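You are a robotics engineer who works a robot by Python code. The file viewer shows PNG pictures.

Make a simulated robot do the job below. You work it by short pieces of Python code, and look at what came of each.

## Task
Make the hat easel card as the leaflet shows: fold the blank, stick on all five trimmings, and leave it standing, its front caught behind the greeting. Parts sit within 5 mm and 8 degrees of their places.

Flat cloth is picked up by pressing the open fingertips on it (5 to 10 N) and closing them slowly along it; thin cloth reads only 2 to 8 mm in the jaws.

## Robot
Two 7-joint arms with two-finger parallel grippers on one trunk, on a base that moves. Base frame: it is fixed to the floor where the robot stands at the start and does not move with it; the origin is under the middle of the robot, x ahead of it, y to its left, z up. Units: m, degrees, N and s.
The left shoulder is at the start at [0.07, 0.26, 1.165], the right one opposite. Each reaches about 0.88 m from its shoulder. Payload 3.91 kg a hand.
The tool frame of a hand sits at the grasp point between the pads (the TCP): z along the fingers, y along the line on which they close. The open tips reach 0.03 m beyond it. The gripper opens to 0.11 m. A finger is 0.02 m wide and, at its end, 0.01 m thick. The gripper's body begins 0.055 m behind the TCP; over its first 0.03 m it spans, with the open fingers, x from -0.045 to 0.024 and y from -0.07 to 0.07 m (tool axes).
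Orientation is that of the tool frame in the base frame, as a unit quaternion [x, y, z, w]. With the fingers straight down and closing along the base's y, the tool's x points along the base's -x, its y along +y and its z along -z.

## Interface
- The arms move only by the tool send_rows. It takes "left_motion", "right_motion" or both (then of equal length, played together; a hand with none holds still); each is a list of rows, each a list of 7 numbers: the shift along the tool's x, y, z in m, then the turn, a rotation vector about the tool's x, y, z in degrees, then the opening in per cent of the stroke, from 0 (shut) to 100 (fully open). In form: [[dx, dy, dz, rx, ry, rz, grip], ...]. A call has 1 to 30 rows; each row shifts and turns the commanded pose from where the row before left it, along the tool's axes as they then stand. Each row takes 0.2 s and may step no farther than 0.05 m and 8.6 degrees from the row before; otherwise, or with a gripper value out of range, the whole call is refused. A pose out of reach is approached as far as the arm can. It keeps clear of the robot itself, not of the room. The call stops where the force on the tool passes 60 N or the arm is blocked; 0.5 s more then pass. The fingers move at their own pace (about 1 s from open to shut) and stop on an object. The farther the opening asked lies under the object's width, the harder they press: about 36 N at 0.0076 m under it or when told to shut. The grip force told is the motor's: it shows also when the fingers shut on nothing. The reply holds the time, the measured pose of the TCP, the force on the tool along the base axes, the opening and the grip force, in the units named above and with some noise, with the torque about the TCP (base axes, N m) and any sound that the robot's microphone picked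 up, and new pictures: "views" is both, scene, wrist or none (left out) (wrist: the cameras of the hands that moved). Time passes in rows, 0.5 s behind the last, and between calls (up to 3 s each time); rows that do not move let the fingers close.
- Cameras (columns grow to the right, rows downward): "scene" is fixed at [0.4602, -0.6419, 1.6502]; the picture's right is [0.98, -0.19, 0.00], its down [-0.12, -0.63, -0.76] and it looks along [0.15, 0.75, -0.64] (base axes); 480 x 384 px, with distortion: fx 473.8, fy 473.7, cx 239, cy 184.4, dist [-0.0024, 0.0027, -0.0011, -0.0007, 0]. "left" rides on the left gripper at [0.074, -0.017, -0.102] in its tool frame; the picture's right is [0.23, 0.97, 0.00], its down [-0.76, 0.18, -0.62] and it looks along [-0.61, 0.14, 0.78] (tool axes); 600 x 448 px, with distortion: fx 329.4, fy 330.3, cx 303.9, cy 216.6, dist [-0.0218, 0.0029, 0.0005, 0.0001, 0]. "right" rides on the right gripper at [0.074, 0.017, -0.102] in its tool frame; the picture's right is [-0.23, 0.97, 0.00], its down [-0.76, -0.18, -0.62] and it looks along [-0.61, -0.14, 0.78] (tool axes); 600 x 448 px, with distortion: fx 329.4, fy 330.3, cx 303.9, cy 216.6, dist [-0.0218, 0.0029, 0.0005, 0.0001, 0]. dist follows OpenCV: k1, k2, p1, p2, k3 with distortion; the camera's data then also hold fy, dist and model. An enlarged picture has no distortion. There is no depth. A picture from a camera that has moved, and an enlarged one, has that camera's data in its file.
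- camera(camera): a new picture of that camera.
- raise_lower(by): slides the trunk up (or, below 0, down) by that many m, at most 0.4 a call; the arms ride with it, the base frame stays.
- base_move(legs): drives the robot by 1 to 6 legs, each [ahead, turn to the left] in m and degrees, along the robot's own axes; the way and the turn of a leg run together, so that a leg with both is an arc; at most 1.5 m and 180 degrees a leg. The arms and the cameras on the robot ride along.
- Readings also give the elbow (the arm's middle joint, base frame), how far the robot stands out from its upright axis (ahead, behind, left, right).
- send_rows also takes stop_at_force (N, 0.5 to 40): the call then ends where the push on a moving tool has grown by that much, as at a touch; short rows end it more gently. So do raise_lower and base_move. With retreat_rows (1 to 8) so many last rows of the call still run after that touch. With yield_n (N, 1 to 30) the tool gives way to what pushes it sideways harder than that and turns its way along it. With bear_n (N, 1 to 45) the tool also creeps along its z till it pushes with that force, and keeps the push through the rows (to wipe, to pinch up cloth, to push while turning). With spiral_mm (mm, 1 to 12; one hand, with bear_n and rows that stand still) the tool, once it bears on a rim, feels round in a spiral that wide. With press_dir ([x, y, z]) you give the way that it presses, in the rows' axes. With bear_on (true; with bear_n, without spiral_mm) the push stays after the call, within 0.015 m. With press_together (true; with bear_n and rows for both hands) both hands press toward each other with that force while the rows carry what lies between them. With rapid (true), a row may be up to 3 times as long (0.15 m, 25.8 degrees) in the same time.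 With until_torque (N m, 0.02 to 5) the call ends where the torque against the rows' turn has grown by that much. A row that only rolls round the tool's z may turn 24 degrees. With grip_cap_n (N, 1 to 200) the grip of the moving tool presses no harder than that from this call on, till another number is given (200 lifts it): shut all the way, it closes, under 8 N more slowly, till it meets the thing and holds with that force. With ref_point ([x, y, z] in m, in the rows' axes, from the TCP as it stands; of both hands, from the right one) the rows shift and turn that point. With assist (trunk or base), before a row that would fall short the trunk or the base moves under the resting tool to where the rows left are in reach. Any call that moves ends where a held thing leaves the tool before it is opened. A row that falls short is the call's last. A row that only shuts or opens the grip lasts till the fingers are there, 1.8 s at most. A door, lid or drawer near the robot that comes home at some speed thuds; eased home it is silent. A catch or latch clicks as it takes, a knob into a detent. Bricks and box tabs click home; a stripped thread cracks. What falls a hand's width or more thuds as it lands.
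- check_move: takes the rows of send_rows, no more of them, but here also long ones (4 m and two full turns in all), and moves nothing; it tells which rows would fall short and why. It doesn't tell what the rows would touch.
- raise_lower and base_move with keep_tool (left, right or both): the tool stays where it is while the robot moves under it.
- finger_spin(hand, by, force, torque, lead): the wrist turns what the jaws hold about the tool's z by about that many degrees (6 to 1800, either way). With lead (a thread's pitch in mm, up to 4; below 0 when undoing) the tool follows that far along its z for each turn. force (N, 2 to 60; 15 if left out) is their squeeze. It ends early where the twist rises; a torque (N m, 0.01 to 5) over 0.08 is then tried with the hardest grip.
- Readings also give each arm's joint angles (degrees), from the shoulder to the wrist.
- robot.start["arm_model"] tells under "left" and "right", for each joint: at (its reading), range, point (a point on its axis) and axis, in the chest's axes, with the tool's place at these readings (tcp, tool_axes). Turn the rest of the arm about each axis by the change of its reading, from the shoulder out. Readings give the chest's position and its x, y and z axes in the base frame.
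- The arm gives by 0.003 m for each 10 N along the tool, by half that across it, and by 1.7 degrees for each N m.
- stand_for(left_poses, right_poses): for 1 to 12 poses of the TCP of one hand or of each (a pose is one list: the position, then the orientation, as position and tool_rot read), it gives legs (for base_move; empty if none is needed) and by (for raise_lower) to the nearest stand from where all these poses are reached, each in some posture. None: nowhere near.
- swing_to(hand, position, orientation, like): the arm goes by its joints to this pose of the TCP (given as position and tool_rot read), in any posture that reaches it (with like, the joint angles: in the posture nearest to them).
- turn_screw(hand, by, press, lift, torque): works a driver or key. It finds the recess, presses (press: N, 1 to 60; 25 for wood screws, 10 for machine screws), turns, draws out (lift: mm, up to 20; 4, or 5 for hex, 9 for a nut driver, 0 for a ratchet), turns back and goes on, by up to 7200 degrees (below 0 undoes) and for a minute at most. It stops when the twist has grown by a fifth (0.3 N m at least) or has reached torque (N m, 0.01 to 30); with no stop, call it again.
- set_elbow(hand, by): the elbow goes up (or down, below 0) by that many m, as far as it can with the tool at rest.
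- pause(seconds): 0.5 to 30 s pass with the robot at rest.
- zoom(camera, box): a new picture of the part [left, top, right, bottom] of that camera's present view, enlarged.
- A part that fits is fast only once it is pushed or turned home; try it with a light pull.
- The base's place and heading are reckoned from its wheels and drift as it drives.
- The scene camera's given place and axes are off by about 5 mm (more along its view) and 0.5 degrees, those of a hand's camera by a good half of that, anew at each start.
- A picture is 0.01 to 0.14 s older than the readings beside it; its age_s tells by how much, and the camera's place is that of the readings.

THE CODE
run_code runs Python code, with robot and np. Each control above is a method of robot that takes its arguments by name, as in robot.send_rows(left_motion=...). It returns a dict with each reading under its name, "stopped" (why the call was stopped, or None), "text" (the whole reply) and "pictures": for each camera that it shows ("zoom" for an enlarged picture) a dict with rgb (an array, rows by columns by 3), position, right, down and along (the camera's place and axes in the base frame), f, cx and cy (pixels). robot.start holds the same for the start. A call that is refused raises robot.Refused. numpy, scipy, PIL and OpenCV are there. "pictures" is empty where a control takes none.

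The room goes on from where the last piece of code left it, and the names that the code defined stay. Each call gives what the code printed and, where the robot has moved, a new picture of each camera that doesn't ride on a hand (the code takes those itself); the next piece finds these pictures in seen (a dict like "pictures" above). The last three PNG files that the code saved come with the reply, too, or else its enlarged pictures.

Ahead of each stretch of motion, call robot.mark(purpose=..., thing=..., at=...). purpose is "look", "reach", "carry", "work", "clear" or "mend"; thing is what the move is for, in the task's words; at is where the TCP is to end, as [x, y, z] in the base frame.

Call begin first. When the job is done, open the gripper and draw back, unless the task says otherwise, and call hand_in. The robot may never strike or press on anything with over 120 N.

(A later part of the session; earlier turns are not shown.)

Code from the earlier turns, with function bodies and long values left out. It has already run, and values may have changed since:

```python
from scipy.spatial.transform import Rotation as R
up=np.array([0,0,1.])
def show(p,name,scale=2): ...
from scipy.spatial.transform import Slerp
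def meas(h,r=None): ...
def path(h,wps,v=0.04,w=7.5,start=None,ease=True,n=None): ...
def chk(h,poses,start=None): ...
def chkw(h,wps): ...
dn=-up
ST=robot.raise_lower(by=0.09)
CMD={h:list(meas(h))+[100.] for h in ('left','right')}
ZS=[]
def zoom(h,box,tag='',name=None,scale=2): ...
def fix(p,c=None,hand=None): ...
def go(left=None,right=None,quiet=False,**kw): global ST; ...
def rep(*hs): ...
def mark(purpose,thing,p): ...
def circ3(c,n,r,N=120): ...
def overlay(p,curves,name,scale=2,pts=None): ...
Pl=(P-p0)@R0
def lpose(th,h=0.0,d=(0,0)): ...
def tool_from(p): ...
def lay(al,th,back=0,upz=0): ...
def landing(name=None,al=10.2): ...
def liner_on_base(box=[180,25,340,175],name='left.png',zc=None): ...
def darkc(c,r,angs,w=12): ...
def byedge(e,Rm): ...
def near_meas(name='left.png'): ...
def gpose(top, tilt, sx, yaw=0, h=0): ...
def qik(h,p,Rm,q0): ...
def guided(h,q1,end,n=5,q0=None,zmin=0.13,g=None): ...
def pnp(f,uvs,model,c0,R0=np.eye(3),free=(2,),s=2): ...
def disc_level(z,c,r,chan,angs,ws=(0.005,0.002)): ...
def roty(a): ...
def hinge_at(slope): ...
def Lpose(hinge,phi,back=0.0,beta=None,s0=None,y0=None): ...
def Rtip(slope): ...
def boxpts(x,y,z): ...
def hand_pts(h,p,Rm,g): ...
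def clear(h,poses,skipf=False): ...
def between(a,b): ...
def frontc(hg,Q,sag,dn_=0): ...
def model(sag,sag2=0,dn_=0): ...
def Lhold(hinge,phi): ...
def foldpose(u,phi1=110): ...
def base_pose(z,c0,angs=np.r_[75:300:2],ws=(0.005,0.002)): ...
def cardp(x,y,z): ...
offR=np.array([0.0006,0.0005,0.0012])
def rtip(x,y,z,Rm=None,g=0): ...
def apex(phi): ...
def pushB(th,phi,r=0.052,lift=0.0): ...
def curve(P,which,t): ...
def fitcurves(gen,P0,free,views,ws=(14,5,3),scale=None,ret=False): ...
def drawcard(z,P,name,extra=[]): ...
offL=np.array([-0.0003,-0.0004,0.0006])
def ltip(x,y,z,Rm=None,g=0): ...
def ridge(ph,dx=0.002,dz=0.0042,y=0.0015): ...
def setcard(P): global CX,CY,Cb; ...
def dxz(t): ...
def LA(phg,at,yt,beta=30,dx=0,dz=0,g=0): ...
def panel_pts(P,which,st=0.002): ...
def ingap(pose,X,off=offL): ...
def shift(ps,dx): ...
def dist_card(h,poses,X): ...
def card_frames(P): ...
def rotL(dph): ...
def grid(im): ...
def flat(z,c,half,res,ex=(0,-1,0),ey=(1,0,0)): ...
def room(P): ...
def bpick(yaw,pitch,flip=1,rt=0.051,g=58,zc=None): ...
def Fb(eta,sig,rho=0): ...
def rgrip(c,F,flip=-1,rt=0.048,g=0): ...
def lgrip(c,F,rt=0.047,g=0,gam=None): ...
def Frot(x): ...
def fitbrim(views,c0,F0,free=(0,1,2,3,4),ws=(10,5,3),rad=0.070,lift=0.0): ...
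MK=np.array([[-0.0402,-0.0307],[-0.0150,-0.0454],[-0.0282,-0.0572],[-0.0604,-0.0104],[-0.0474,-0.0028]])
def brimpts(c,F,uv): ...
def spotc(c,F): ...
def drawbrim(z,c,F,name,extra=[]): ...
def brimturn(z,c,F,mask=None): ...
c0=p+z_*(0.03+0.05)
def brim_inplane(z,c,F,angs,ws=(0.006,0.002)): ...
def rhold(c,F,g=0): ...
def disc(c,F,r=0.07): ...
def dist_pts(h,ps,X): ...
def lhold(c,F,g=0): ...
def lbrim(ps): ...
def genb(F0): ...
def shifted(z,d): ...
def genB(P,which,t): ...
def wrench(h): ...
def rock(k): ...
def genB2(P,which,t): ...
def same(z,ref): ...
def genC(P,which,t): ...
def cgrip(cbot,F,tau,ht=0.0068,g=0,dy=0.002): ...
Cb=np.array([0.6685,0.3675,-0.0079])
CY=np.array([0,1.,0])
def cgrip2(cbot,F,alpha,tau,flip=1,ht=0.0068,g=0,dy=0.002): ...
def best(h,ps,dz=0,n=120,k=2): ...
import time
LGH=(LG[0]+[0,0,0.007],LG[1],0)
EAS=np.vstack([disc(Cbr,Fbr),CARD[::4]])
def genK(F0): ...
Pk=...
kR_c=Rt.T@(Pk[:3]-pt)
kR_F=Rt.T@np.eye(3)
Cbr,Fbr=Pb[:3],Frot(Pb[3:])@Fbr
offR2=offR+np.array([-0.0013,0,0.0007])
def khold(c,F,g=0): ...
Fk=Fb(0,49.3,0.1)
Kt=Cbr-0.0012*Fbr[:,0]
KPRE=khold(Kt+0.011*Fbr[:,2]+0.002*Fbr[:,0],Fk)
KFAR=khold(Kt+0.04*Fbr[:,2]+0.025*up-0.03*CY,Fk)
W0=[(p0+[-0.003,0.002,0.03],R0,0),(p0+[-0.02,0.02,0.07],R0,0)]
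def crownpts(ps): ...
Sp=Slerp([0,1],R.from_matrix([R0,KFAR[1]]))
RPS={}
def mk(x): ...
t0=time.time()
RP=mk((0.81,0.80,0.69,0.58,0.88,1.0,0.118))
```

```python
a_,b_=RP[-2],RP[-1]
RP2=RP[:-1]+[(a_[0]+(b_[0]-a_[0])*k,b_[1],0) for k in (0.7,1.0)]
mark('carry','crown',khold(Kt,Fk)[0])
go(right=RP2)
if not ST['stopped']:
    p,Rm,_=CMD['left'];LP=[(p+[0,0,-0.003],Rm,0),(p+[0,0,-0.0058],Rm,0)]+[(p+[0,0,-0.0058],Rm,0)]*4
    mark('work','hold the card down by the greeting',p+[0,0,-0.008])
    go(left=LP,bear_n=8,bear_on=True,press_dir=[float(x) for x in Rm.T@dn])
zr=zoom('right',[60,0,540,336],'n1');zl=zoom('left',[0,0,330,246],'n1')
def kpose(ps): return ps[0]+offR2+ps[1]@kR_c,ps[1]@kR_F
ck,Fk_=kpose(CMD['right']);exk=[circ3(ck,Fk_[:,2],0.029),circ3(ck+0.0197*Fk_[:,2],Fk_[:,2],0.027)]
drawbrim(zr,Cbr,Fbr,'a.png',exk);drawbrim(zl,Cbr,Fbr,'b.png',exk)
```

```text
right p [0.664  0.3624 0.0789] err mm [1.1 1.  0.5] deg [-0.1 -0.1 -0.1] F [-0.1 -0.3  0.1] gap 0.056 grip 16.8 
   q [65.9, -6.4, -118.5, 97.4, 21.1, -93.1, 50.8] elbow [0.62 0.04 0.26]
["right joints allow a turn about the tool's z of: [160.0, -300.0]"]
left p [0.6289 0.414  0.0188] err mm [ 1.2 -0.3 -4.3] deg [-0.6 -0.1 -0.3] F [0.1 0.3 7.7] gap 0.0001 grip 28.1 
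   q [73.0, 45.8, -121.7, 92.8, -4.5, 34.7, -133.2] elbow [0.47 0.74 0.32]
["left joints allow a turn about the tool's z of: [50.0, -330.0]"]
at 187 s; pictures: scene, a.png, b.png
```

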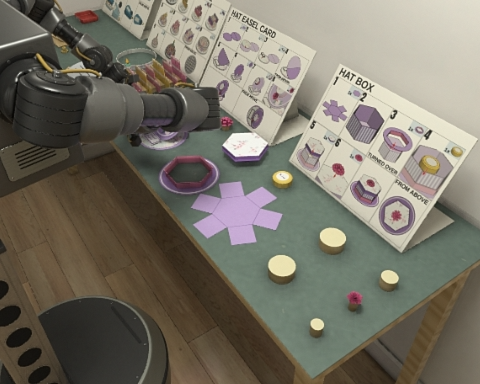

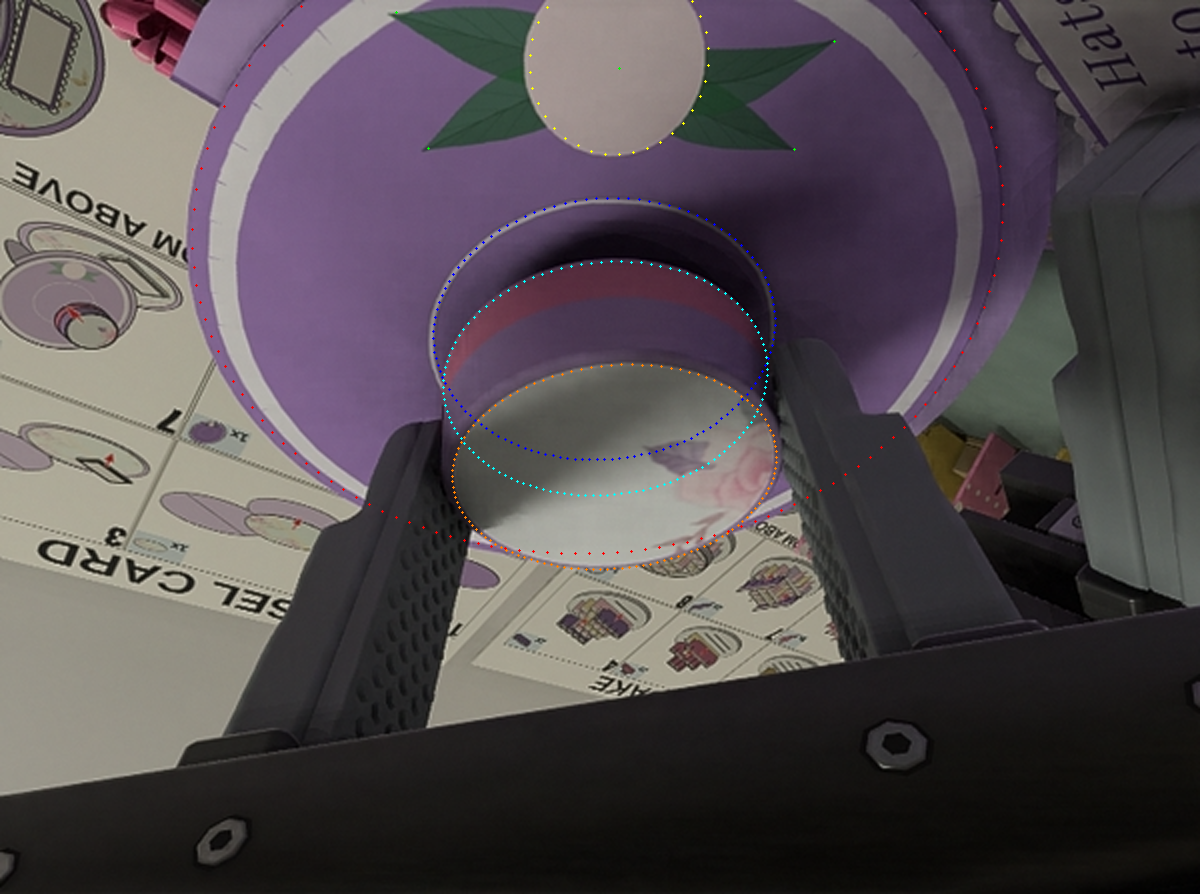

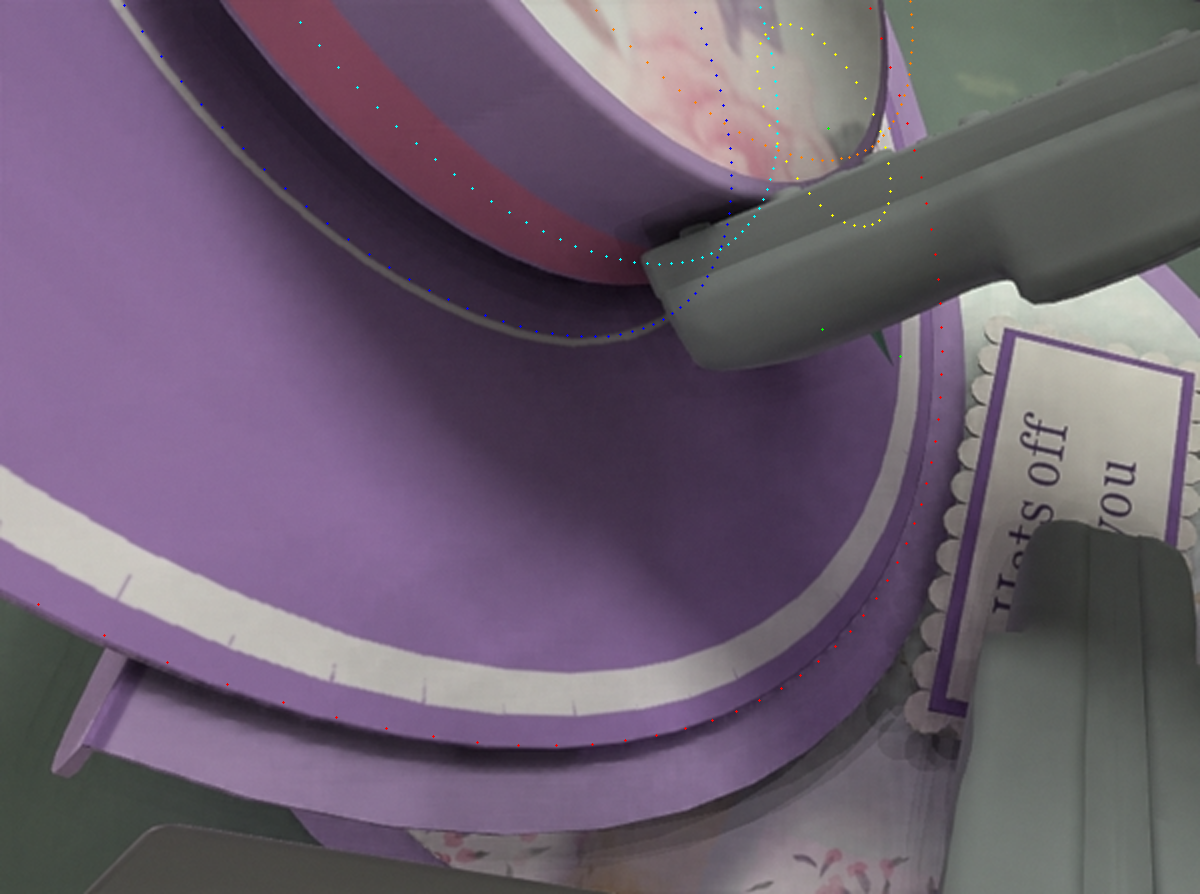

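```python
CMD['left'][0]=meas('left')[0]-offL
def relfit(zr,zl,ck,Fk_):
    Pb=fitcurves(genb(Fbr),np.r_[Cbr,0,0,0],range(6),[(zr,[(0.06285,np.r_[130:210:2,255:345:2]),(0.0669,np.r_[130:210:2,255:345:2]),(0.0315,np.r_[170:300:3]),('spot',np.r_[-130:-70:6,-20:115:6,160:200:6])])],ws=(6,3,2))
    cbR,FbR=Pb[:3],Frot(Pb[3:])@Fbr
    Pk=fitcurves(genK(Fk_),np.r_[ck,0,0,0],[0,1,2],[(zr,[('top',np.r_[-180:110:4]),('bot',np.r_[175:290:3])])],ws=(4,3,2))
    print('right cam: crown rel brim',(FbR.T@(Pk[:3]-cbR)*1000).round(1),'rot',np.degrees(R.from_matrix(FbR.T@Fk_).as_rotvec()).round(1))
    Pl=fitcurves(genb(Fbr),np.r_[Cbr,0,0,0],range(6),[(zl,[(0.06285,np.r_[78:185:2]),(0.0669,np.r_[78:185:2]),(0.0315,np.r_[60:140:3])])],ws=(8,3,2)) 
    return cbR,FbR,Pk[:3],Pl
cbR,FbR,ckR,Pl=relfit(zr,zl,ck,Fk_)
Pl=fitcurves(genb(Fbr),np.r_[Cbr,0,0,0],[0,1,2],[(zl,[(0.06285,np.r_[78:185:2]),(0.0669,np.r_[78:185:2]),(0.0315,np.r_[60:140:3])])],ws=(8,3,2))
c0=Pl[:3]+FbR.T@(ckR-cbR)@Fbr.T
Pk=fitcurves(genK(Fk_),np.r_[c0,0,0,0],[0,1,2],[(zl,[('top',np.r_[85:200:3]),('bot',np.r_[70:135:3])])],ws=(16,6,2))
print('left cam: crown rel brim',(Fbr.T@(Pk[:3]-Pl[:3])*1000).round(1),'nominal',(Fbr.T@(ck-Cbr)*1000).round(1))
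drawbrim(zl,Pl[:3],Fbr,'b.png',[circ3(Pk[:3],Fk_[:,2],0.029),circ3(Pk[:3]+0.0197*Fk_[:,2],Fk_[:,2],0.027)])
drawbrim(zr,cbR,FbR,'a.png',[circ3(ckR,Fk_[:,2],0.029),circ3(ckR+0.0197*Fk_[:,2],Fk_[:,2],0.027)])
```

```text
fit [ 0.6974  0.3668  0.054  -0.3872 -0.7137 -0.0133] n 223 median px 0.19, inliers 0.87
fit [0.6916 0.3676 0.0606 0.     0.     0.    ] n 112 median px 0.22, inliers 0.98
right cam: crown rel brim [1.3 0.9 8.7] rot [ 0.2  0.1 -0.2]
Traceback (most recent call last):
  File "code157", line 9, in <module>
    cbR,FbR,ckR,Pl=relfit(zr,zl,ck,Fk_)
                   ~~~~~~^^^^^^^^^^^^^^
  File "code157", line 7, in relfit
    Pl=fitcurves(genb(Fbr),np.r_[Cbr,0,0,0],range(6),[(zl,[(0.06285,np.r_[78:185:2]),(0.0669,np.r_[78:185:2]),(0.0315,np.r_[60:140:3])])],ws=(8,3,2))
  File "code89", line 30, in fitcurves
    r=least_squares(res,P[free],x_scale=[0.001 if i<3 else 0.5 for i in free] if scale is None else scale,loss='cauchy',f_scale=max(0.5,w/6));P[free]=r.x
  File "code89", line 29, in res
    Q_=P.copy();Q_[free]=x;return np.concatenate([((proj(f,gen(Q_,wh,ts))-u)*n).sum(1) for f,wh,ts,u,n in obs if len(ts)])
                                  ~~~~~~~~~~~~~~^^^^^^^^^^^^^^^^^^^^^^^^^^^^^^^^^^^^^^^^^^^^^^^^^^^^^^^^^^^^^^^^^^^^^^^^^^
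ValueError: need at least one array to concatenate
at 187 s; pictures: none, as the robot has not moved
```

```python
def relR(zr,ck,Fk_,c0=None):
    Pb=fitcurves(genb(Fbr),np.r_[Cbr if c0 is None else c0,0,0,0],range(6),[(zr,[(0.06285,np.r_[130:210:2,255:345:2]),(0.0669,np.r_[130:210:2,255:345:2]),(0.0315,np.r_[170:300:3]),('spot',np.r_[-130:-70:6,-20:115:6,160:200:6])])],ws=(6,3,2))
    cbR,FbR=Pb[:3],Frot(Pb[3:])@Fbr
    Pk=fitcurves(genK(Fk_),np.r_[ck,0,0,0],[0,1,2],[(zr,[('top',np.r_[-180:110:4]),('bot',np.r_[175:290:3])])],ws=(4,3,2))
    print('right cam: crown rel brim',(FbR.T@(Pk[:3]-cbR)*1000).round(1),'rot',np.degrees(R.from_matrix(FbR.T@Fk_).as_rotvec()).round(1));return cbR,FbR,Pk[:3]
cbR,FbR,ckR=relR(zr,ck,Fk_)
Pl=fitcurves(genb(Fbr),np.r_[Cbr+[0.001,0.0005,0],0,0,0],[0,1,2],[(zl,[(0.06285,np.r_[78:185:2]),(0.0669,np.r_[78:185:2]),(0.0315,np.r_[60:140:3])])],ws=(6,3,2))
c0=Pl[:3]+Fbr@(FbR.T@(ckR-cbR))
drawbrim(zl,Pl[:3],Fbr,'b.png',[circ3(c0,Fk_[:,2],0.029),circ3(c0+0.0197*Fk_[:,2],Fk_[:,2],0.027)])
```

```text
fit [ 0.6974  0.3668  0.054  -0.3872 -0.7137 -0.0133] n 223 median px 0.19, inliers 0.87
fit [0.6916 0.3676 0.0606 0.     0.     0.    ] n 112 median px 0.22, inliers 0.98
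right cam: crown rel brim [1.3 0.9 8.7] rot [ 0.2  0.1 -0.2]
fit [0.6996 0.367  0.0512 0.     0.     0.    ] n 128 median px 0.20, inliers 1.00
at 187 s; pictures: b.png
```

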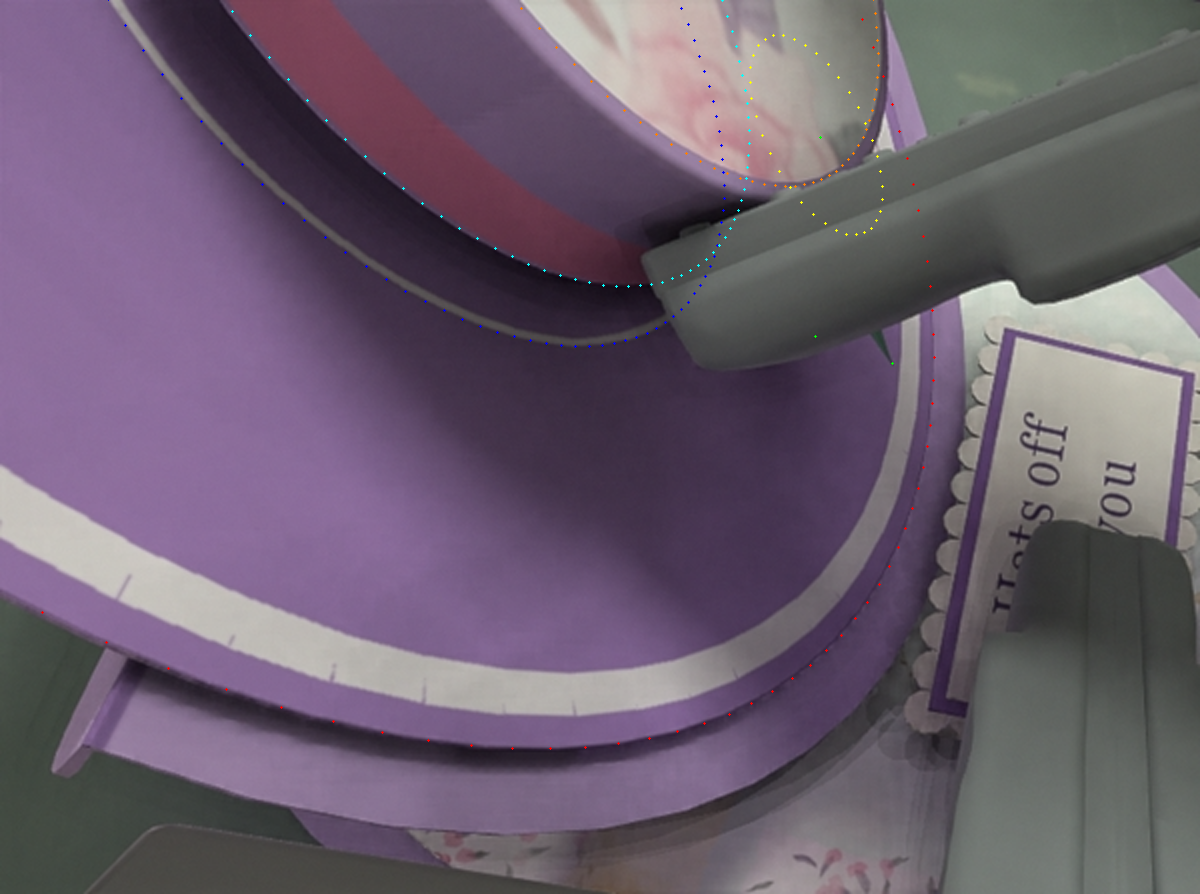

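```python
ub,vb,nb_=Fbr.T
Fk2=R.from_rotvec(-np.radians(0.7)*vb).as_matrix()@Fk_
Kc=ck+Fbr@np.array([-0.0023,-0.0009,-0.0087]);dP=-nb_*np.cos(np.radians(14))-ub*np.sin(np.radians(14))
RP=path('right',[khold(Kc-0.002*dP,Fk2)],n=3)+[khold(Kc+k*0.001*dP,Fk2) for k in (-0.8,0.3,1.1,1.8,1.8,1.8,1.8,1.8)]
mark('work','press the crown on',RP[-1][0])
go(right=RP,stop_at_force=8)
def cop(h,c,F):
    Fo,To=wrench(h);Fl=F.T@Fo;r=F.T@(meas(h)[0]-c);Tl=F.T@To+np.cross(r,Fl);print('F s,Y,n',Fl.round(1),'T about part',Tl.round(2),'CoP s,Y mm',round(-Tl[1]/Fl[2]*1000),round(Tl[0]/Fl[2]*1000))
cop('right',Kc,Fbr);rep('left')
zr=zoom('right',[60,0,540,336],'n2');zl=zoom('left',[0,0,330,246],'n2');show(zr,'a.png');show(zl,'b.png')
ck2,_=kpose(CMD['right']);cbR,FbR,ckR=relR(zr,ck2,Fk2,cbR)
```

```text
right p [0.6676 0.3618 0.0708] err mm [-1.1  1.2  1.8] deg [-0.  -0.2 -0.1] F [-1.5 -0.8  5. ] gap 0.056 grip 17.1 
   q [66.2, -6.7, -120.5, 95.8, 21.5, -91.9, 52.4] elbow [0.62 0.05 0.26]
["right joints allow a turn about the tool's z of: [170.0, -300.0]"]
F s,Y,n [ 2.7 -0.7  4.4] T about part [-0.03  0.08  0.01] CoP s,Y mm -17 -7
left p [0.629  0.414  0.0187] err mm [-0.2 -0.4  0.5] deg [-0.5 -0.1 -0.5] F [0.  0.  8.6] gap 0.0001 grip 28.2 
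   q [72.9, 45.8, -121.7, 92.6, -4.4, 34.8, -133.2] elbow [0.47 0.73 0.33]
["right joints allow a turn about the tool's z of: [170.0, -300.0]"]
fit [ 0.6992  0.3668  0.0532 -0.3707 -0.6648 -0.0357] n 248 median px 0.19, inliers 0.88
fit [0.6981 0.367  0.053  0.     0.     0.    ] n 112 median px 0.16, inliers 1.00
right cam: crown rel brim [-0.9  0.2  0.7] rot [ 0.2 -0.7 -0.1]
at 189 s; pictures: scene, a.png, b.png
```

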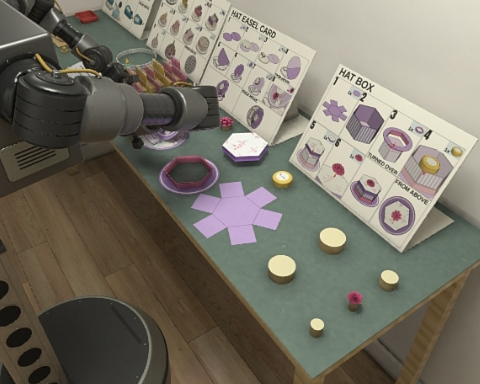

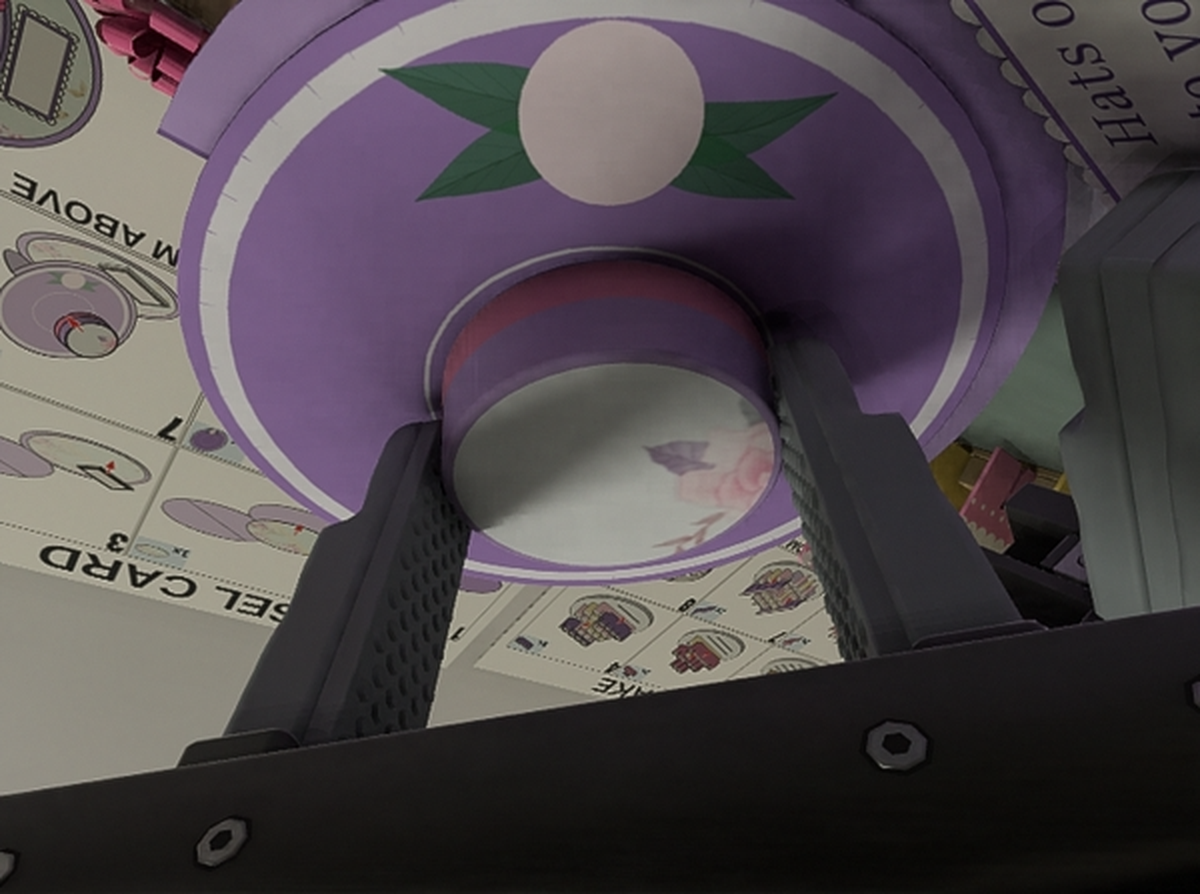

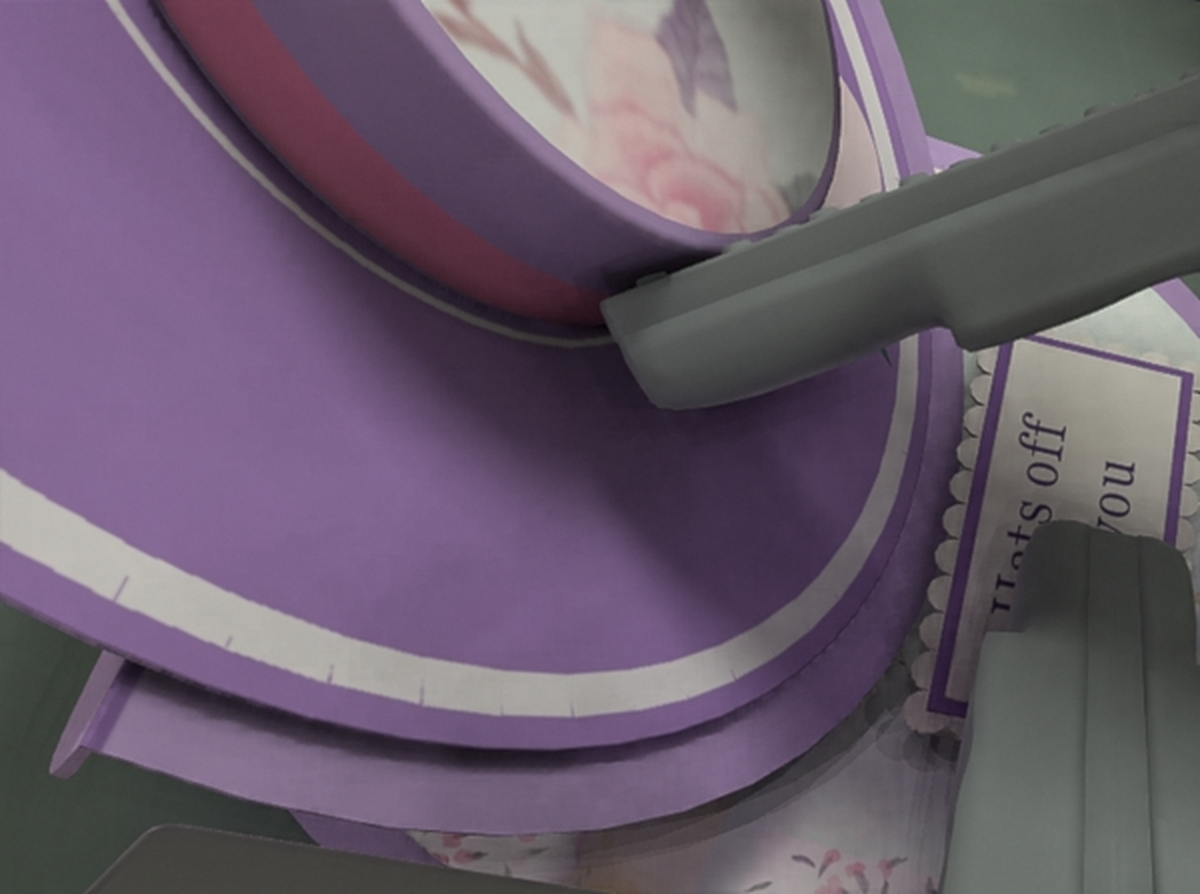

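```python
p,Rm,_=CMD['right']
RP=[(p-0.0005*nb_,Rm,0)]+[(p-0.0009*nb_,Rm,0)]*6
go(right=RP,stop_at_force=5);cop('right',Kc,Fbr)
```

```text
right p [0.6676 0.3618 0.0708] err mm [-1.8  1.2  2.3] deg [-0.  -0.2 -0.1] F [-2.7 -3.2  6.1] gap 0.056 grip 17.2 
   q [66.1, -6.7, -120.3, 95.7, 21.4, -91.9, 52.3] elbow [0.62 0.05 0.26]
["right joints allow a turn about the tool's z of: [170.0, -300.0]"]
F s,Y,n [ 2.8 -3.2  6.1] T about part [0.05 0.08 0.06] CoP s,Y mm -13 8
at 191 s; pictures: scene
```

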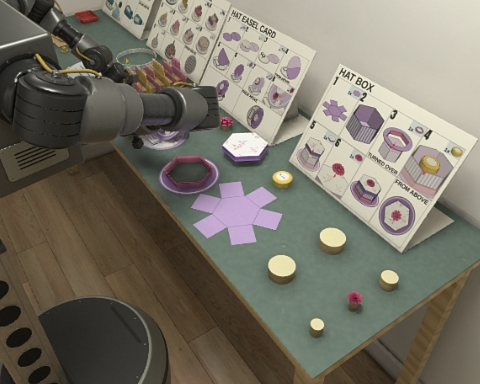

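```python
zro=zoom('scene',[340,284,370,314],'rose');zr22=[z for z in ZS if z['tag']=='rose' and z['hand']=='right'][0]
RO=np.array([0.6936,-0.4228,0.019])
ex=[circ3(RO,up,0.009),circ3(RO+[0,0,0.006],up,0.016),circ3(RO+[0,0,0.013],up,0.008),circ3(RO-[0,0,0.0277],up,0.009)]
overlay(fix(zro),ex,'a.png');overlay(fix(zr22),ex,'b.png')
KD=np.vstack([disc(Cbr+h*Fbr[:,2]-0.001*ub,Fbr,0.03) for h in (0,0.01,0.02)])
SP=brimpts(Cbr,Fbr,MK[0])
LGn=tuple(CMD['left'])
for al,tau,fl in [(37,0,1),(37,10,1),(52,8,1),(60,12,1),(70,15,1),(80,20,1),(37,0,-1),(37,15,-1),(52,20,-1),(60,15,-1),(70,20,-1)]:
    ht=0.0025+0.011*np.sin(np.radians(tau))
    a=cgrip2(RO,np.eye(3),al,tau,fl,ht=ht,dy=0.001);b=cgrip2(SP,Fbr,al,tau,fl,ht=ht,g=40,dy=0.001)
    print(al,tau,fl,'room',clear('right',[b]),'crown',min(dist_pts('right',b,KD).values()),'left',between(LGn,b),'\n    pick',best('right',a),'\n    place',best('right',b))
```

```text
37 0 1 room {'f-table': (11, 0)} crown 16 left 17 
    pick 25[93, 27, 122, 73, 59, 12, 137] 21[93, 72, -122, 72, -63, 9, 62] 
    place 11[47, -5, -92, 93, -2, -103, 62] 4[35, -14, -62, 84, -78, -111, 108]
37 10 1 room {'f-table': (12, 0), 'c-table': (26, 0)} crown 15 left 18 
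    pick 26[85, 79, -110, 75, -58, 10, 59] 21[96, 33, 126, 75, 61, 8, 131] 
    place 14[55, -4, -106, 96, -3, -100, 76] 1[9, -21, -65, 87, 81, -39, -57]
52 8 1 room {'f-table': (8, 0), 'h-table': (27, 0)} crown 10 left 17 
    pick 25[92, 76, -119, 72, -58, 14, 44] 21[95, 33, 125, 71, 62, 12, 119] 
    place 16[53, -3, -102, 97, -2, -99, 56] 10[42, -8, -76, 90, -73, -104, 101]
60 12 1 room {'f-table': (7, 0), 'h-table': (23, 0), 'c-table': (22, 0)} crown 7 left 22 
    pick 24[86, 77, -112, 69, -59, 18, 32] 15[93, 36, 124, 66, 69, 12, 114] 
    place 19[56, -1, -106, 99, 0, -96, 51] 9[46, -7, -82, 93, -74, -100, 99]
70 15 1 room {'f-table': (7, 0), 'h-table': (21, 0), 'c-table': (30, 0), 'c-ring': (25, 0)} crown 3 left 27 
    pick 22[82, 75, -108, 63, -62, 24, 19] 11[91, 39, 126, 59, 73, 15, 108] 
    place 23[58, 0, -108, 101, 1, -92, 42] 7[13, -14, -69, 95, 77, -50, -83]
80 20 1 room {'f-table': (7, 0), 'h-table': (22, 0), 'c-ring': (11, 0)} crown 1 left 31 
    pick 25[87, 71, -120, 56, -59, 37, 7] 5[88, 47, 134, 44, 79, 23, 106] 
    place 26[60, 3, -111, 104, 8, -86, 29] 19[61, -3, -100, 100, -65, -84, 91]
37 0 -1 room {'f-table': (11, 0)} crown 16 left 17 
    pick 23[94, 27, 123, 74, 57, 13, -44] 12[77, 73, -96, 69, -72, 3, -123] 
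    place 11[48, -5, -93, 93, 0, -103, -119] 6[58, -13, -121, 86, 71, -109, -162]
37 15 -1 room {'f-table': (12, 0), 'h-table': (24, 0)} crown 15 left 18 
    pick 32[88, 82, -115, 77, -51, 14, -121] 16[33, 79, -43, 73, -68, 4, -131] 
    place 15[60, -5, -114, 97, -1, -99, -98] 5[9, -17, -68, 89, 77, -37, 129]
52 20 -1 room {'f-table': (9, 0), 'h-table': (15, 0)} crown 9 left 21 
    pick 32[84, 81, -112, 71, -50, 24, -140] 11[33, 76, -38, 64, -72, 10, -154] 
    place 19[63, -4, -114, 100, -23, -94, -91] 12[11, -11, -71, 95, 71, -42, 122]
60 15 -1 room {'f-table': (7, 0), 'h-table': (20, 0)} crown 6 left 23 
    pick 25[90, 77, -119, 69, -55, 23, -147] 14[97, 40, 132, 67, 63, 18, -71] 
    place 21[59, -1, -110, 100, -1, -94, -123] 12[50, -6, -88, 94, -72, -97, -76]
70 20 -1 room {'f-table': (7, 0), 'h-table': (18, 0)} crown 2 left 26 
    pick 14[93, 75, -128, 63, -51, 35, -157] 11[93, 46, 136, 55, 70, 23, -74] 
    place 23[63, 0, -112, 103, -14, -88, -118] 12[9, -11, -65, 99, 65, -48, 102]
at 191 s; pictures: a.png, b.png
```

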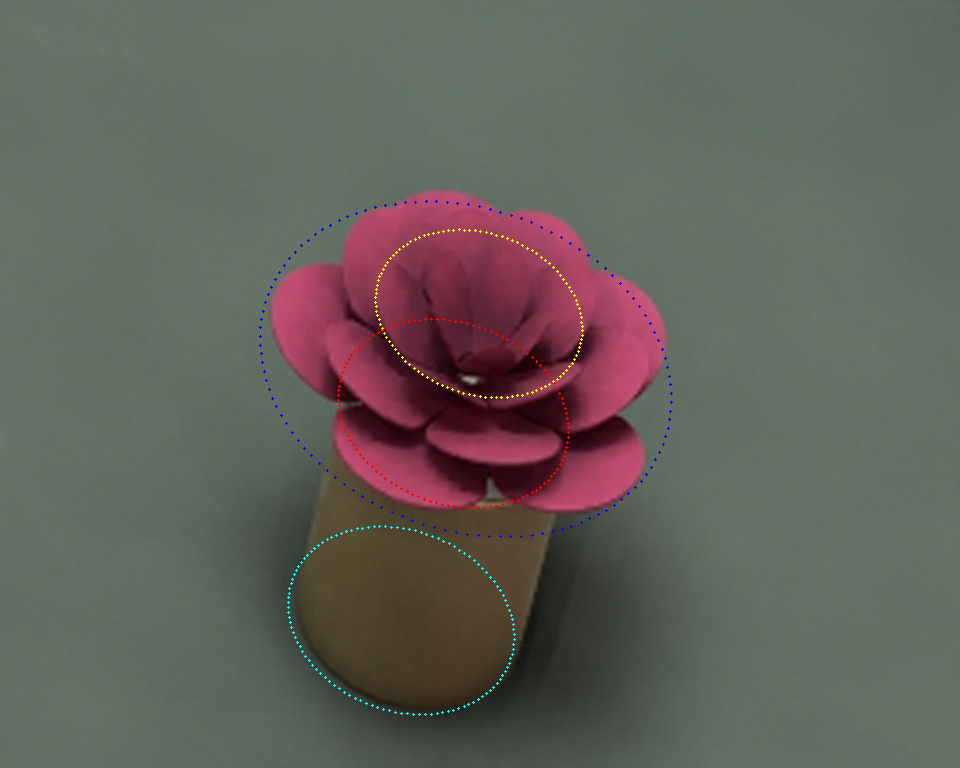

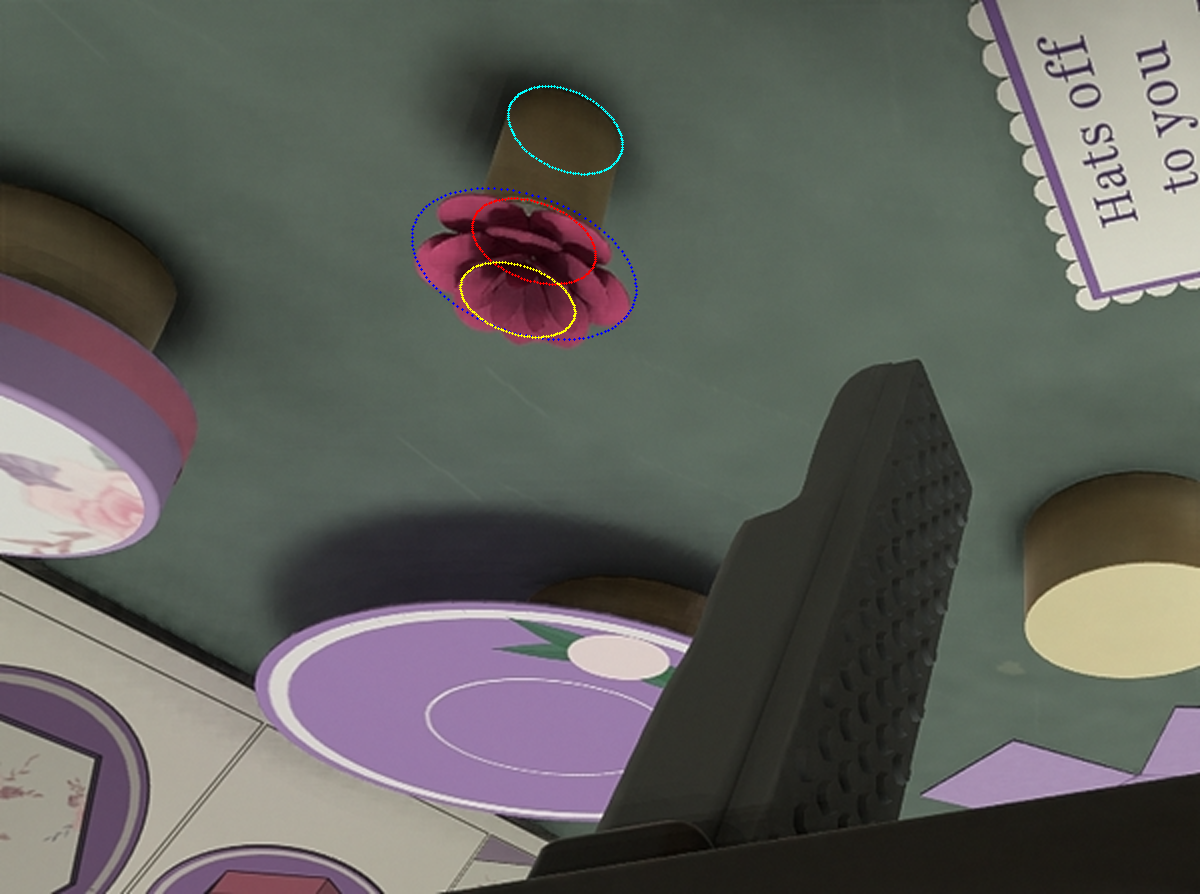

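```python
gx,gy=np.meshgrid(np.arange(-0.0585,-0.018,0.003),np.arange(-0.037,0.0371,0.003));GP=Cb+np.c_[gx.ravel(),gy.ravel(),np.full(gx.size,0.0068)]
for al,tau in [(20,12),(28,8),(28,14),(37,8),(37,14),(45,12)]:
    ht=0.0025+0.011*np.sin(np.radians(tau))
    a=cgrip2(RO,np.eye(3),al,tau,1,ht=ht,dy=0.001);b=cgrip2(SP,Fbr,al,tau,1,ht=ht,g=35,dy=0.001)
    print(al,tau,'room',clear('right',[b]),'crown',min(dist_pts('right',b,KD).values()),'greeting',min(dist_pts('right',b,GP).values()),'left',between(LGn,b),'\n    pick',best('right',a,k=1),' place',best('right',b,k=1))
```

```text
20 12 room {'f-table': (18, 0), 'c-table': (21, 0)} crown 8 greeting 13 left 18 
    pick 27[77, 82, -99, 80, -56, 5, 76]  place 12[57, -6, -111, 94, 1, -103, 94]
28 8 room {'f-table': (15, 0)} crown 11 greeting 9 left 19 
    pick 25[94, 78, -121, 77, -56, 9, 71]  place 13[54, -5, -104, 95, -1, -102, 81]
28 14 room {'f-table': (15, 0), 'c-table': (8, 0)} crown 10 greeting 9 left 19 
    pick 32[87, 82, -113, 79, -52, 9, 69]  place 13[59, -6, -114, 96, 0, -101, 89]
37 8 room {'f-table': (13, 0)} crown 14 greeting 6 left 20 
    pick 24[94, 77, -123, 76, -56, 12, 61]  place 14[55, -4, -107, 96, 8, -101, 66]
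37 14 room {'f-table': (13, 0), 'h-table': (26, 0), 'c-table': (7, 0)} crown 14 greeting 6 left 21 
    pick 31[88, 81, -115, 77, -52, 13, 59]  place 15[59, -5, -114, 97, 2, -99, 79]
45 12 room {'f-table': (11, 0), 'h-table': (25, 0), 'c-table': (19, 0)} crown 12 greeting 4 left 20 
    pick 27[92, 79, -119, 74, -54, 15, 51]  place 16[59, -4, -114, 98, 12, -98, 61]
at 191 s; pictures: none, as the robot has not moved
```

```python
p,Rm,_=CMD['right'];pu=p+0.0018*nb_+0.0004*ub-0.0005*vb
RP=[(pu,Rm,0),(pu,Rm,63),(pu,Rm,63),(pu,Rm,63)];RP+=path('right',[(pu-0.032*Rm[:,2]+0.004*up,Rm,63)],start=RP[-1],n=4)
print(min(between(LGn,x) for x in RP),chk('right',RP))
mark('clear','crown',RP[-1][0])
go(right=RP)
zr=zoom('right',[60,0,540,336],'n3');zl=zoom('left',[0,0,330,246],'n3');show(zr,'a.png');show(zl,'b.png')
```

```text
13 every row is in reach
right p [0.6415 0.3528 0.0883] err mm [0.5 1.5 0.2] deg [ 0.2 -0.2  0.1] F [-0.1 -0.4 -0.9] gap 0.0692 grip 0.1 
   q [68.9, -7.6, -122.4, 102.4, 22.0, -98.3, 54.6] elbow [0.63 0.05 0.28]
["right joints allow a turn about the tool's z of: [150.0, -280.0]"]
at 193 s; pictures: scene, a.png, b.png
```

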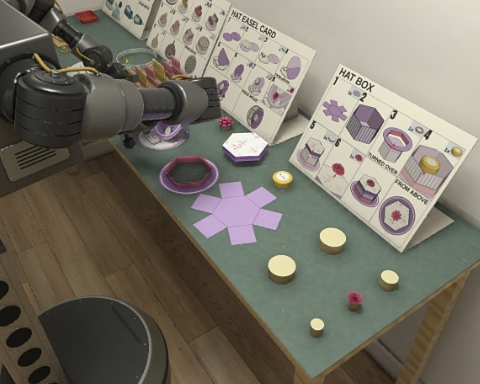

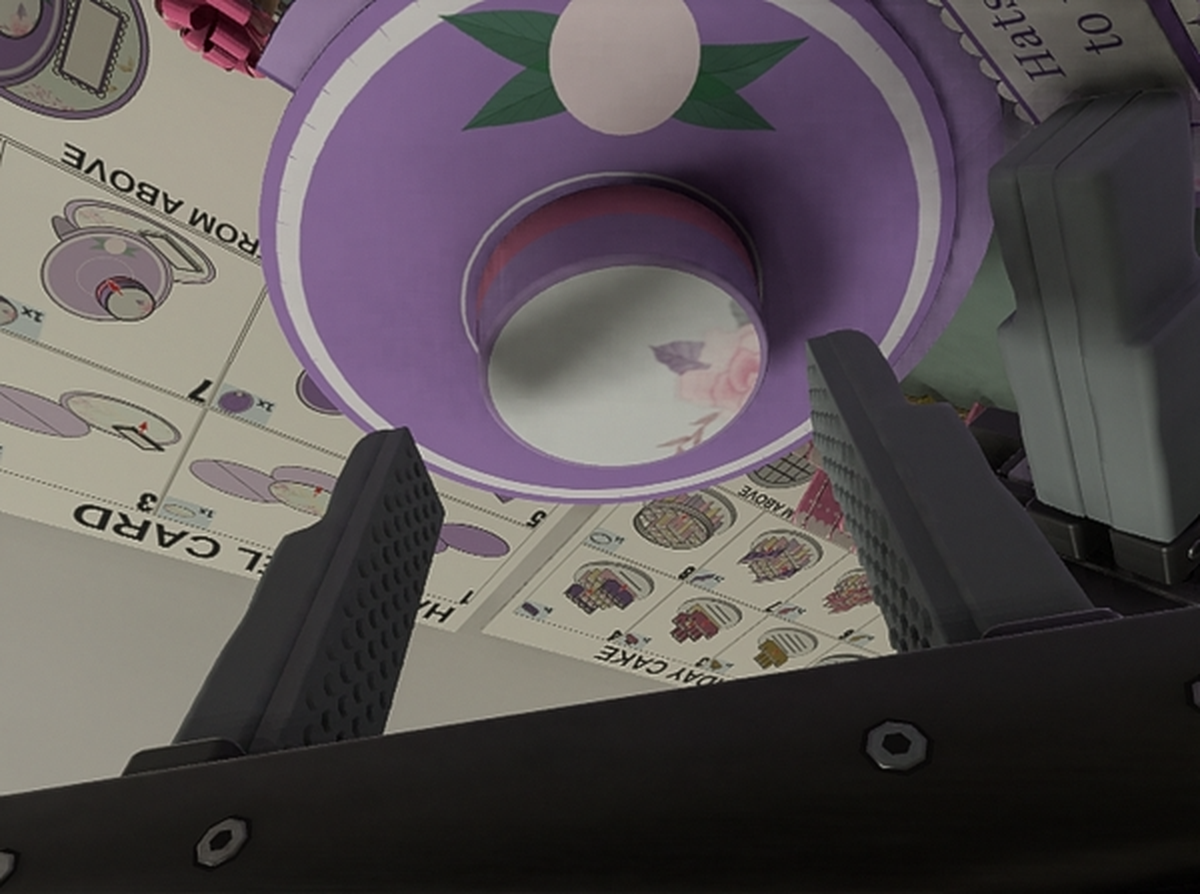

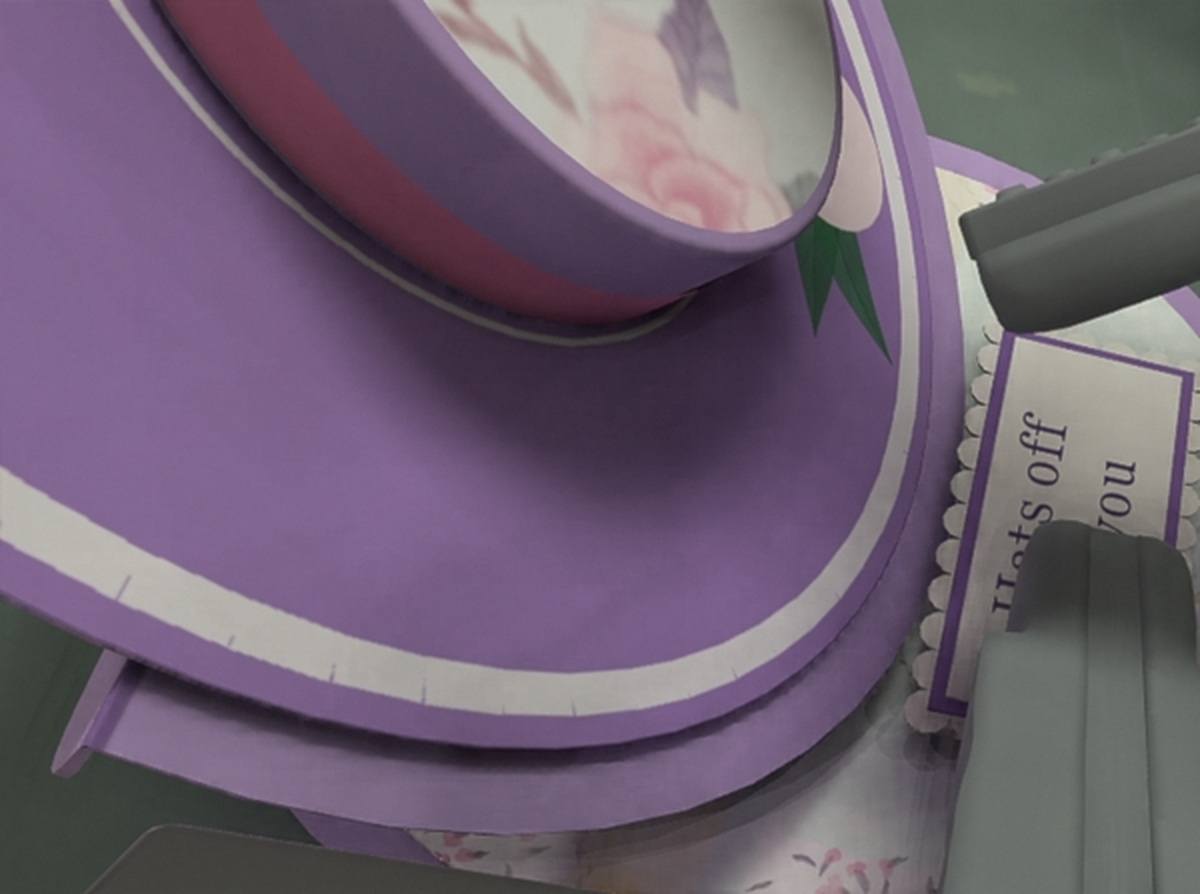

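```python
ALr,TAUr=28,9;htr=0.0022+0.011*np.sin(np.radians(TAUr))
RO=np.array([0.6934,-0.4232,0.019])
GR=cgrip2(RO,np.eye(3),ALr,TAUr,1,ht=htr,dy=0.0005,g=44);GR=(GR[0]+offR-offR2,GR[1],44)
GRpre=(GR[0]-0.035*GR[1][:,2],GR[1],44)
p0,R0,_=CMD['right'];So=Slerp([0,1],R.from_matrix([R0,GR[1]]));EAS2=np.vstack([EAS,KD])
def mko(x):
    e3,e2,e1,a3,a2,a1,z=x
    WW=[(p0+np.array([-0.008,-0.035,0.025]),R0,60),(np.array([e3,0.22,z]),So(a3).as_matrix(),50),(np.array([e2,0.03,z]),So(a2).as_matrix(),44),(np.array([e1,-0.22,z]),So(a1).as_matrix(),44),(GRpre[0]+[0.005,0.02,0.022],GR[1],44),GRpre]
    return path('right',WW,v=0.045,w=8)
for e in [(0.66,0.70,0.70),(0.67,0.74,0.73),(0.68,0.78,0.76)]:
    row=[]
    for a in [(0,0.1,0.4),(0.05,0.25,0.6),(0.15,0.45,0.8),(0.3,0.7,0.95)]:
        t=chk('right',mko(e+a+(0.118,)));row.append('ok' if t.startswith('every') else t.split('(row')[1][:24])
    print(e,row)
```

```text
(0.66, 0.7, 0.7) [' 11: joint 5, 7 at its e', ' 14: joint 6 at its end ', ' 13: joint 6 at its end ', ' 7: the arm would meet t']
(0.67, 0.74, 0.73) [' 9: joint 3 at its end (', ' 16: joint 6 at its end ', ' 14: joint 6 at its end ', ' 7: the arm would meet t']
(0.68, 0.78, 0.76) ['ok', 'ok', ' 15: joint 6 at its end ', ' 8: the arm would meet t']
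at 193 s; pictures: scene
```

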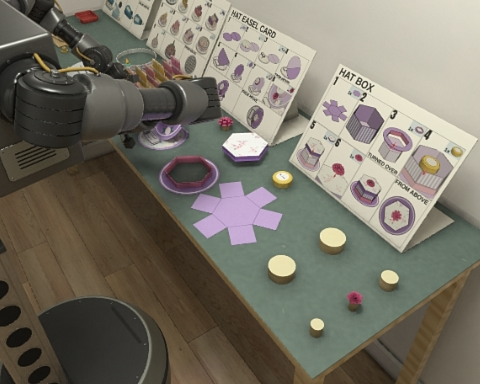

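```python
def rosehold(c,F,g=0):
    ps=cgrip2(c,F,ALr,TAUr,1,ht=htr,dy=0.0005,g=g);return ps[0]+offR-offR2,ps[1],g
Fro=Fb(0,49.3,0.1);PL=rosehold(SP,Fro);PLpre=rosehold(SP+0.010*nb_+0.003*ub,Fro)
Ryaw=R.from_euler('z',10,degrees=True).as_matrix()
PLfar=(PL[0]+0.03*nb_+0.025*up-0.04*CY,Ryaw@PL[1],0)
Sb=Slerp([0,1],R.from_matrix([GR[1],R.from_euler('z',18,degrees=True).as_matrix()@PL[1]]))
def mkb(x,start):
    e1,e2,e3,a1,a2,a3,z=x
    WW=[(GR[0]+[0,0.002,0.03],GR[1],0),(GR[0]+[0.02,0.04,0.06],Sb(0.05).as_matrix(),0),(np.array([e1,-0.2,z]),Sb(a1).as_matrix(),0),(np.array([e2,0.03,z]),Sb(a2).as_matrix(),0),(np.array([e3,0.21,z-0.01]),Sb(a3).as_matrix(),0),PLfar,PLpre]
    return path('right',WW,v=0.043,w=8,start=start)
def short(t): return 'ok' if t.startswith('every') else t.split('(row')[1][:22]
OUTS={}
for xo in [(0.68,0.78,0.76,0,0.1,0.4,0.118),(0.68,0.78,0.76,0.05,0.25,0.6,0.118),(0.69,0.80,0.79,0.03,0.2,0.55,0.112)]:
    O=mko(xo);OUTS[xo]=O;print('out',xo,short(chk('right',O+[GR])),len(O))
    for e in [(0.78,0.78,0.69),(0.81,0.81,0.70)]:
        row=[]
        for a in [(0.3,0.6,0.9),(0.45,0.75,0.95),(0.6,0.9,1),(0.8,1,1)]:
            B_=mkb(e+a+(0.115,),GR);rows_=O[1:-1:2]+[GR]+B_[1:-1:2]+[B_[-1],PL]
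            row.append(short(chkw('right',rows_)))
        print('   ',e,row)
```

```text
out (0.68, 0.78, 0.76, 0, 0.1, 0.4, 0.118) ok 22
    (0.78, 0.78, 0.69) [' 21: joint 5, 7 at its', 'ok', 'ok', 'ok']
    (0.81, 0.81, 0.7) [' 21: joint 5, 7 at its', 'ok', 'ok', 'ok']
out (0.68, 0.78, 0.76, 0.05, 0.25, 0.6, 0.118) ok 22
    (0.78, 0.78, 0.69) [' 21: joint 5, 7 at its', 'ok', 'ok', 'ok']
    (0.81, 0.81, 0.7) [' 21: joint 5, 7 at its', 'ok', 'ok', 'ok']
out (0.69, 0.8, 0.79, 0.03, 0.2, 0.55, 0.112) ok 23
    (0.78, 0.78, 0.69) [' 22: joint 5, 7 at its', 'ok', 'ok', 'ok']
    (0.81, 0.81, 0.7) [' 22: joint 5, 7 at its', 'ok', 'ok', 'ok']
at 193 s; pictures: scene
```

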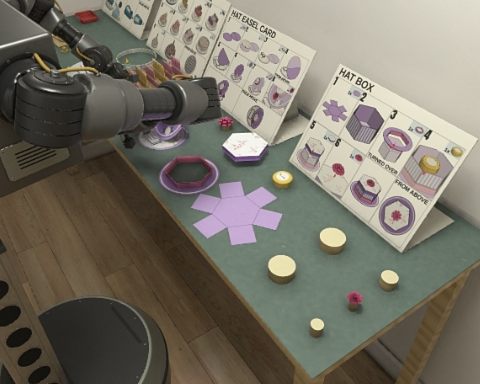

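```python
O=mko((0.685,0.79,0.775,0.02,0.17,0.5,0.115))
t=chk('right',O+[GR]);cl=clear('right',O);ds=[(min(dist_pts('right',x,EAS2).values()),between(LGn,x)) for x in O[:8]];print(t,cl,ds)
assert t.startswith('every') and min(d[0] for d in ds)>8
mark('reach','rose',GR[0])
go(right=O);rep('left')
zr=zoom('right',[200,40,400,190],'p1');zs=zoom('scene',[125,85,205,155],'p1')
ex=[circ3(RO,up,0.009),circ3(RO+[0,0,0.0075],up,0.0155),circ3(RO+[0,0,0.013],up,0.008),circ3(RO-[0,0,0.0277],up,0.009)]
overlay(fix(zr),ex,'a.png');show(zs,'b.png');print(tool_from(zr)[0]-CMD['right'][0],offR2)
```

```text
every row is in reach {'f-rose': (23, 21)} [(26, 43), (38, 70), (40, 98), (41, 135), (64, 168), (101, 199), (137, 232), (166, 269)]
right p [ 0.6841 -0.4267  0.0861] err mm [-1.4  1.5  0.9] deg [ 0.3 -0.  -0.2] F [-0.6  0.8 -0.2] gap 0.0487 grip 0.1 
   q [60.9, 81.6, -70.8, 77.7, -71.7, 2.1, 64.1] elbow [ 0.42 -0.42  0.39]
["right joints allow a turn about the tool's z of: [110.0, -240.0]"]
left p [0.6292 0.4141 0.0188] err mm [ 0.1 -0.3  0.6] deg [-0.5 -0.  -0.4] F [-0.2 -0.   8.1] gap 0.0001 grip 28.0 
   q [72.9, 45.8, -121.7, 92.7, -4.6, 34.7, -133.2] elbow [0.47 0.74 0.33]
["right joints allow a turn about the tool's z of: [110.0, -240.0]"]
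[-0.0017  0.001   0.0028] [-0.0007  0.0005  0.0019]
at 198 s; pictures: scene, a.png, b.png
```

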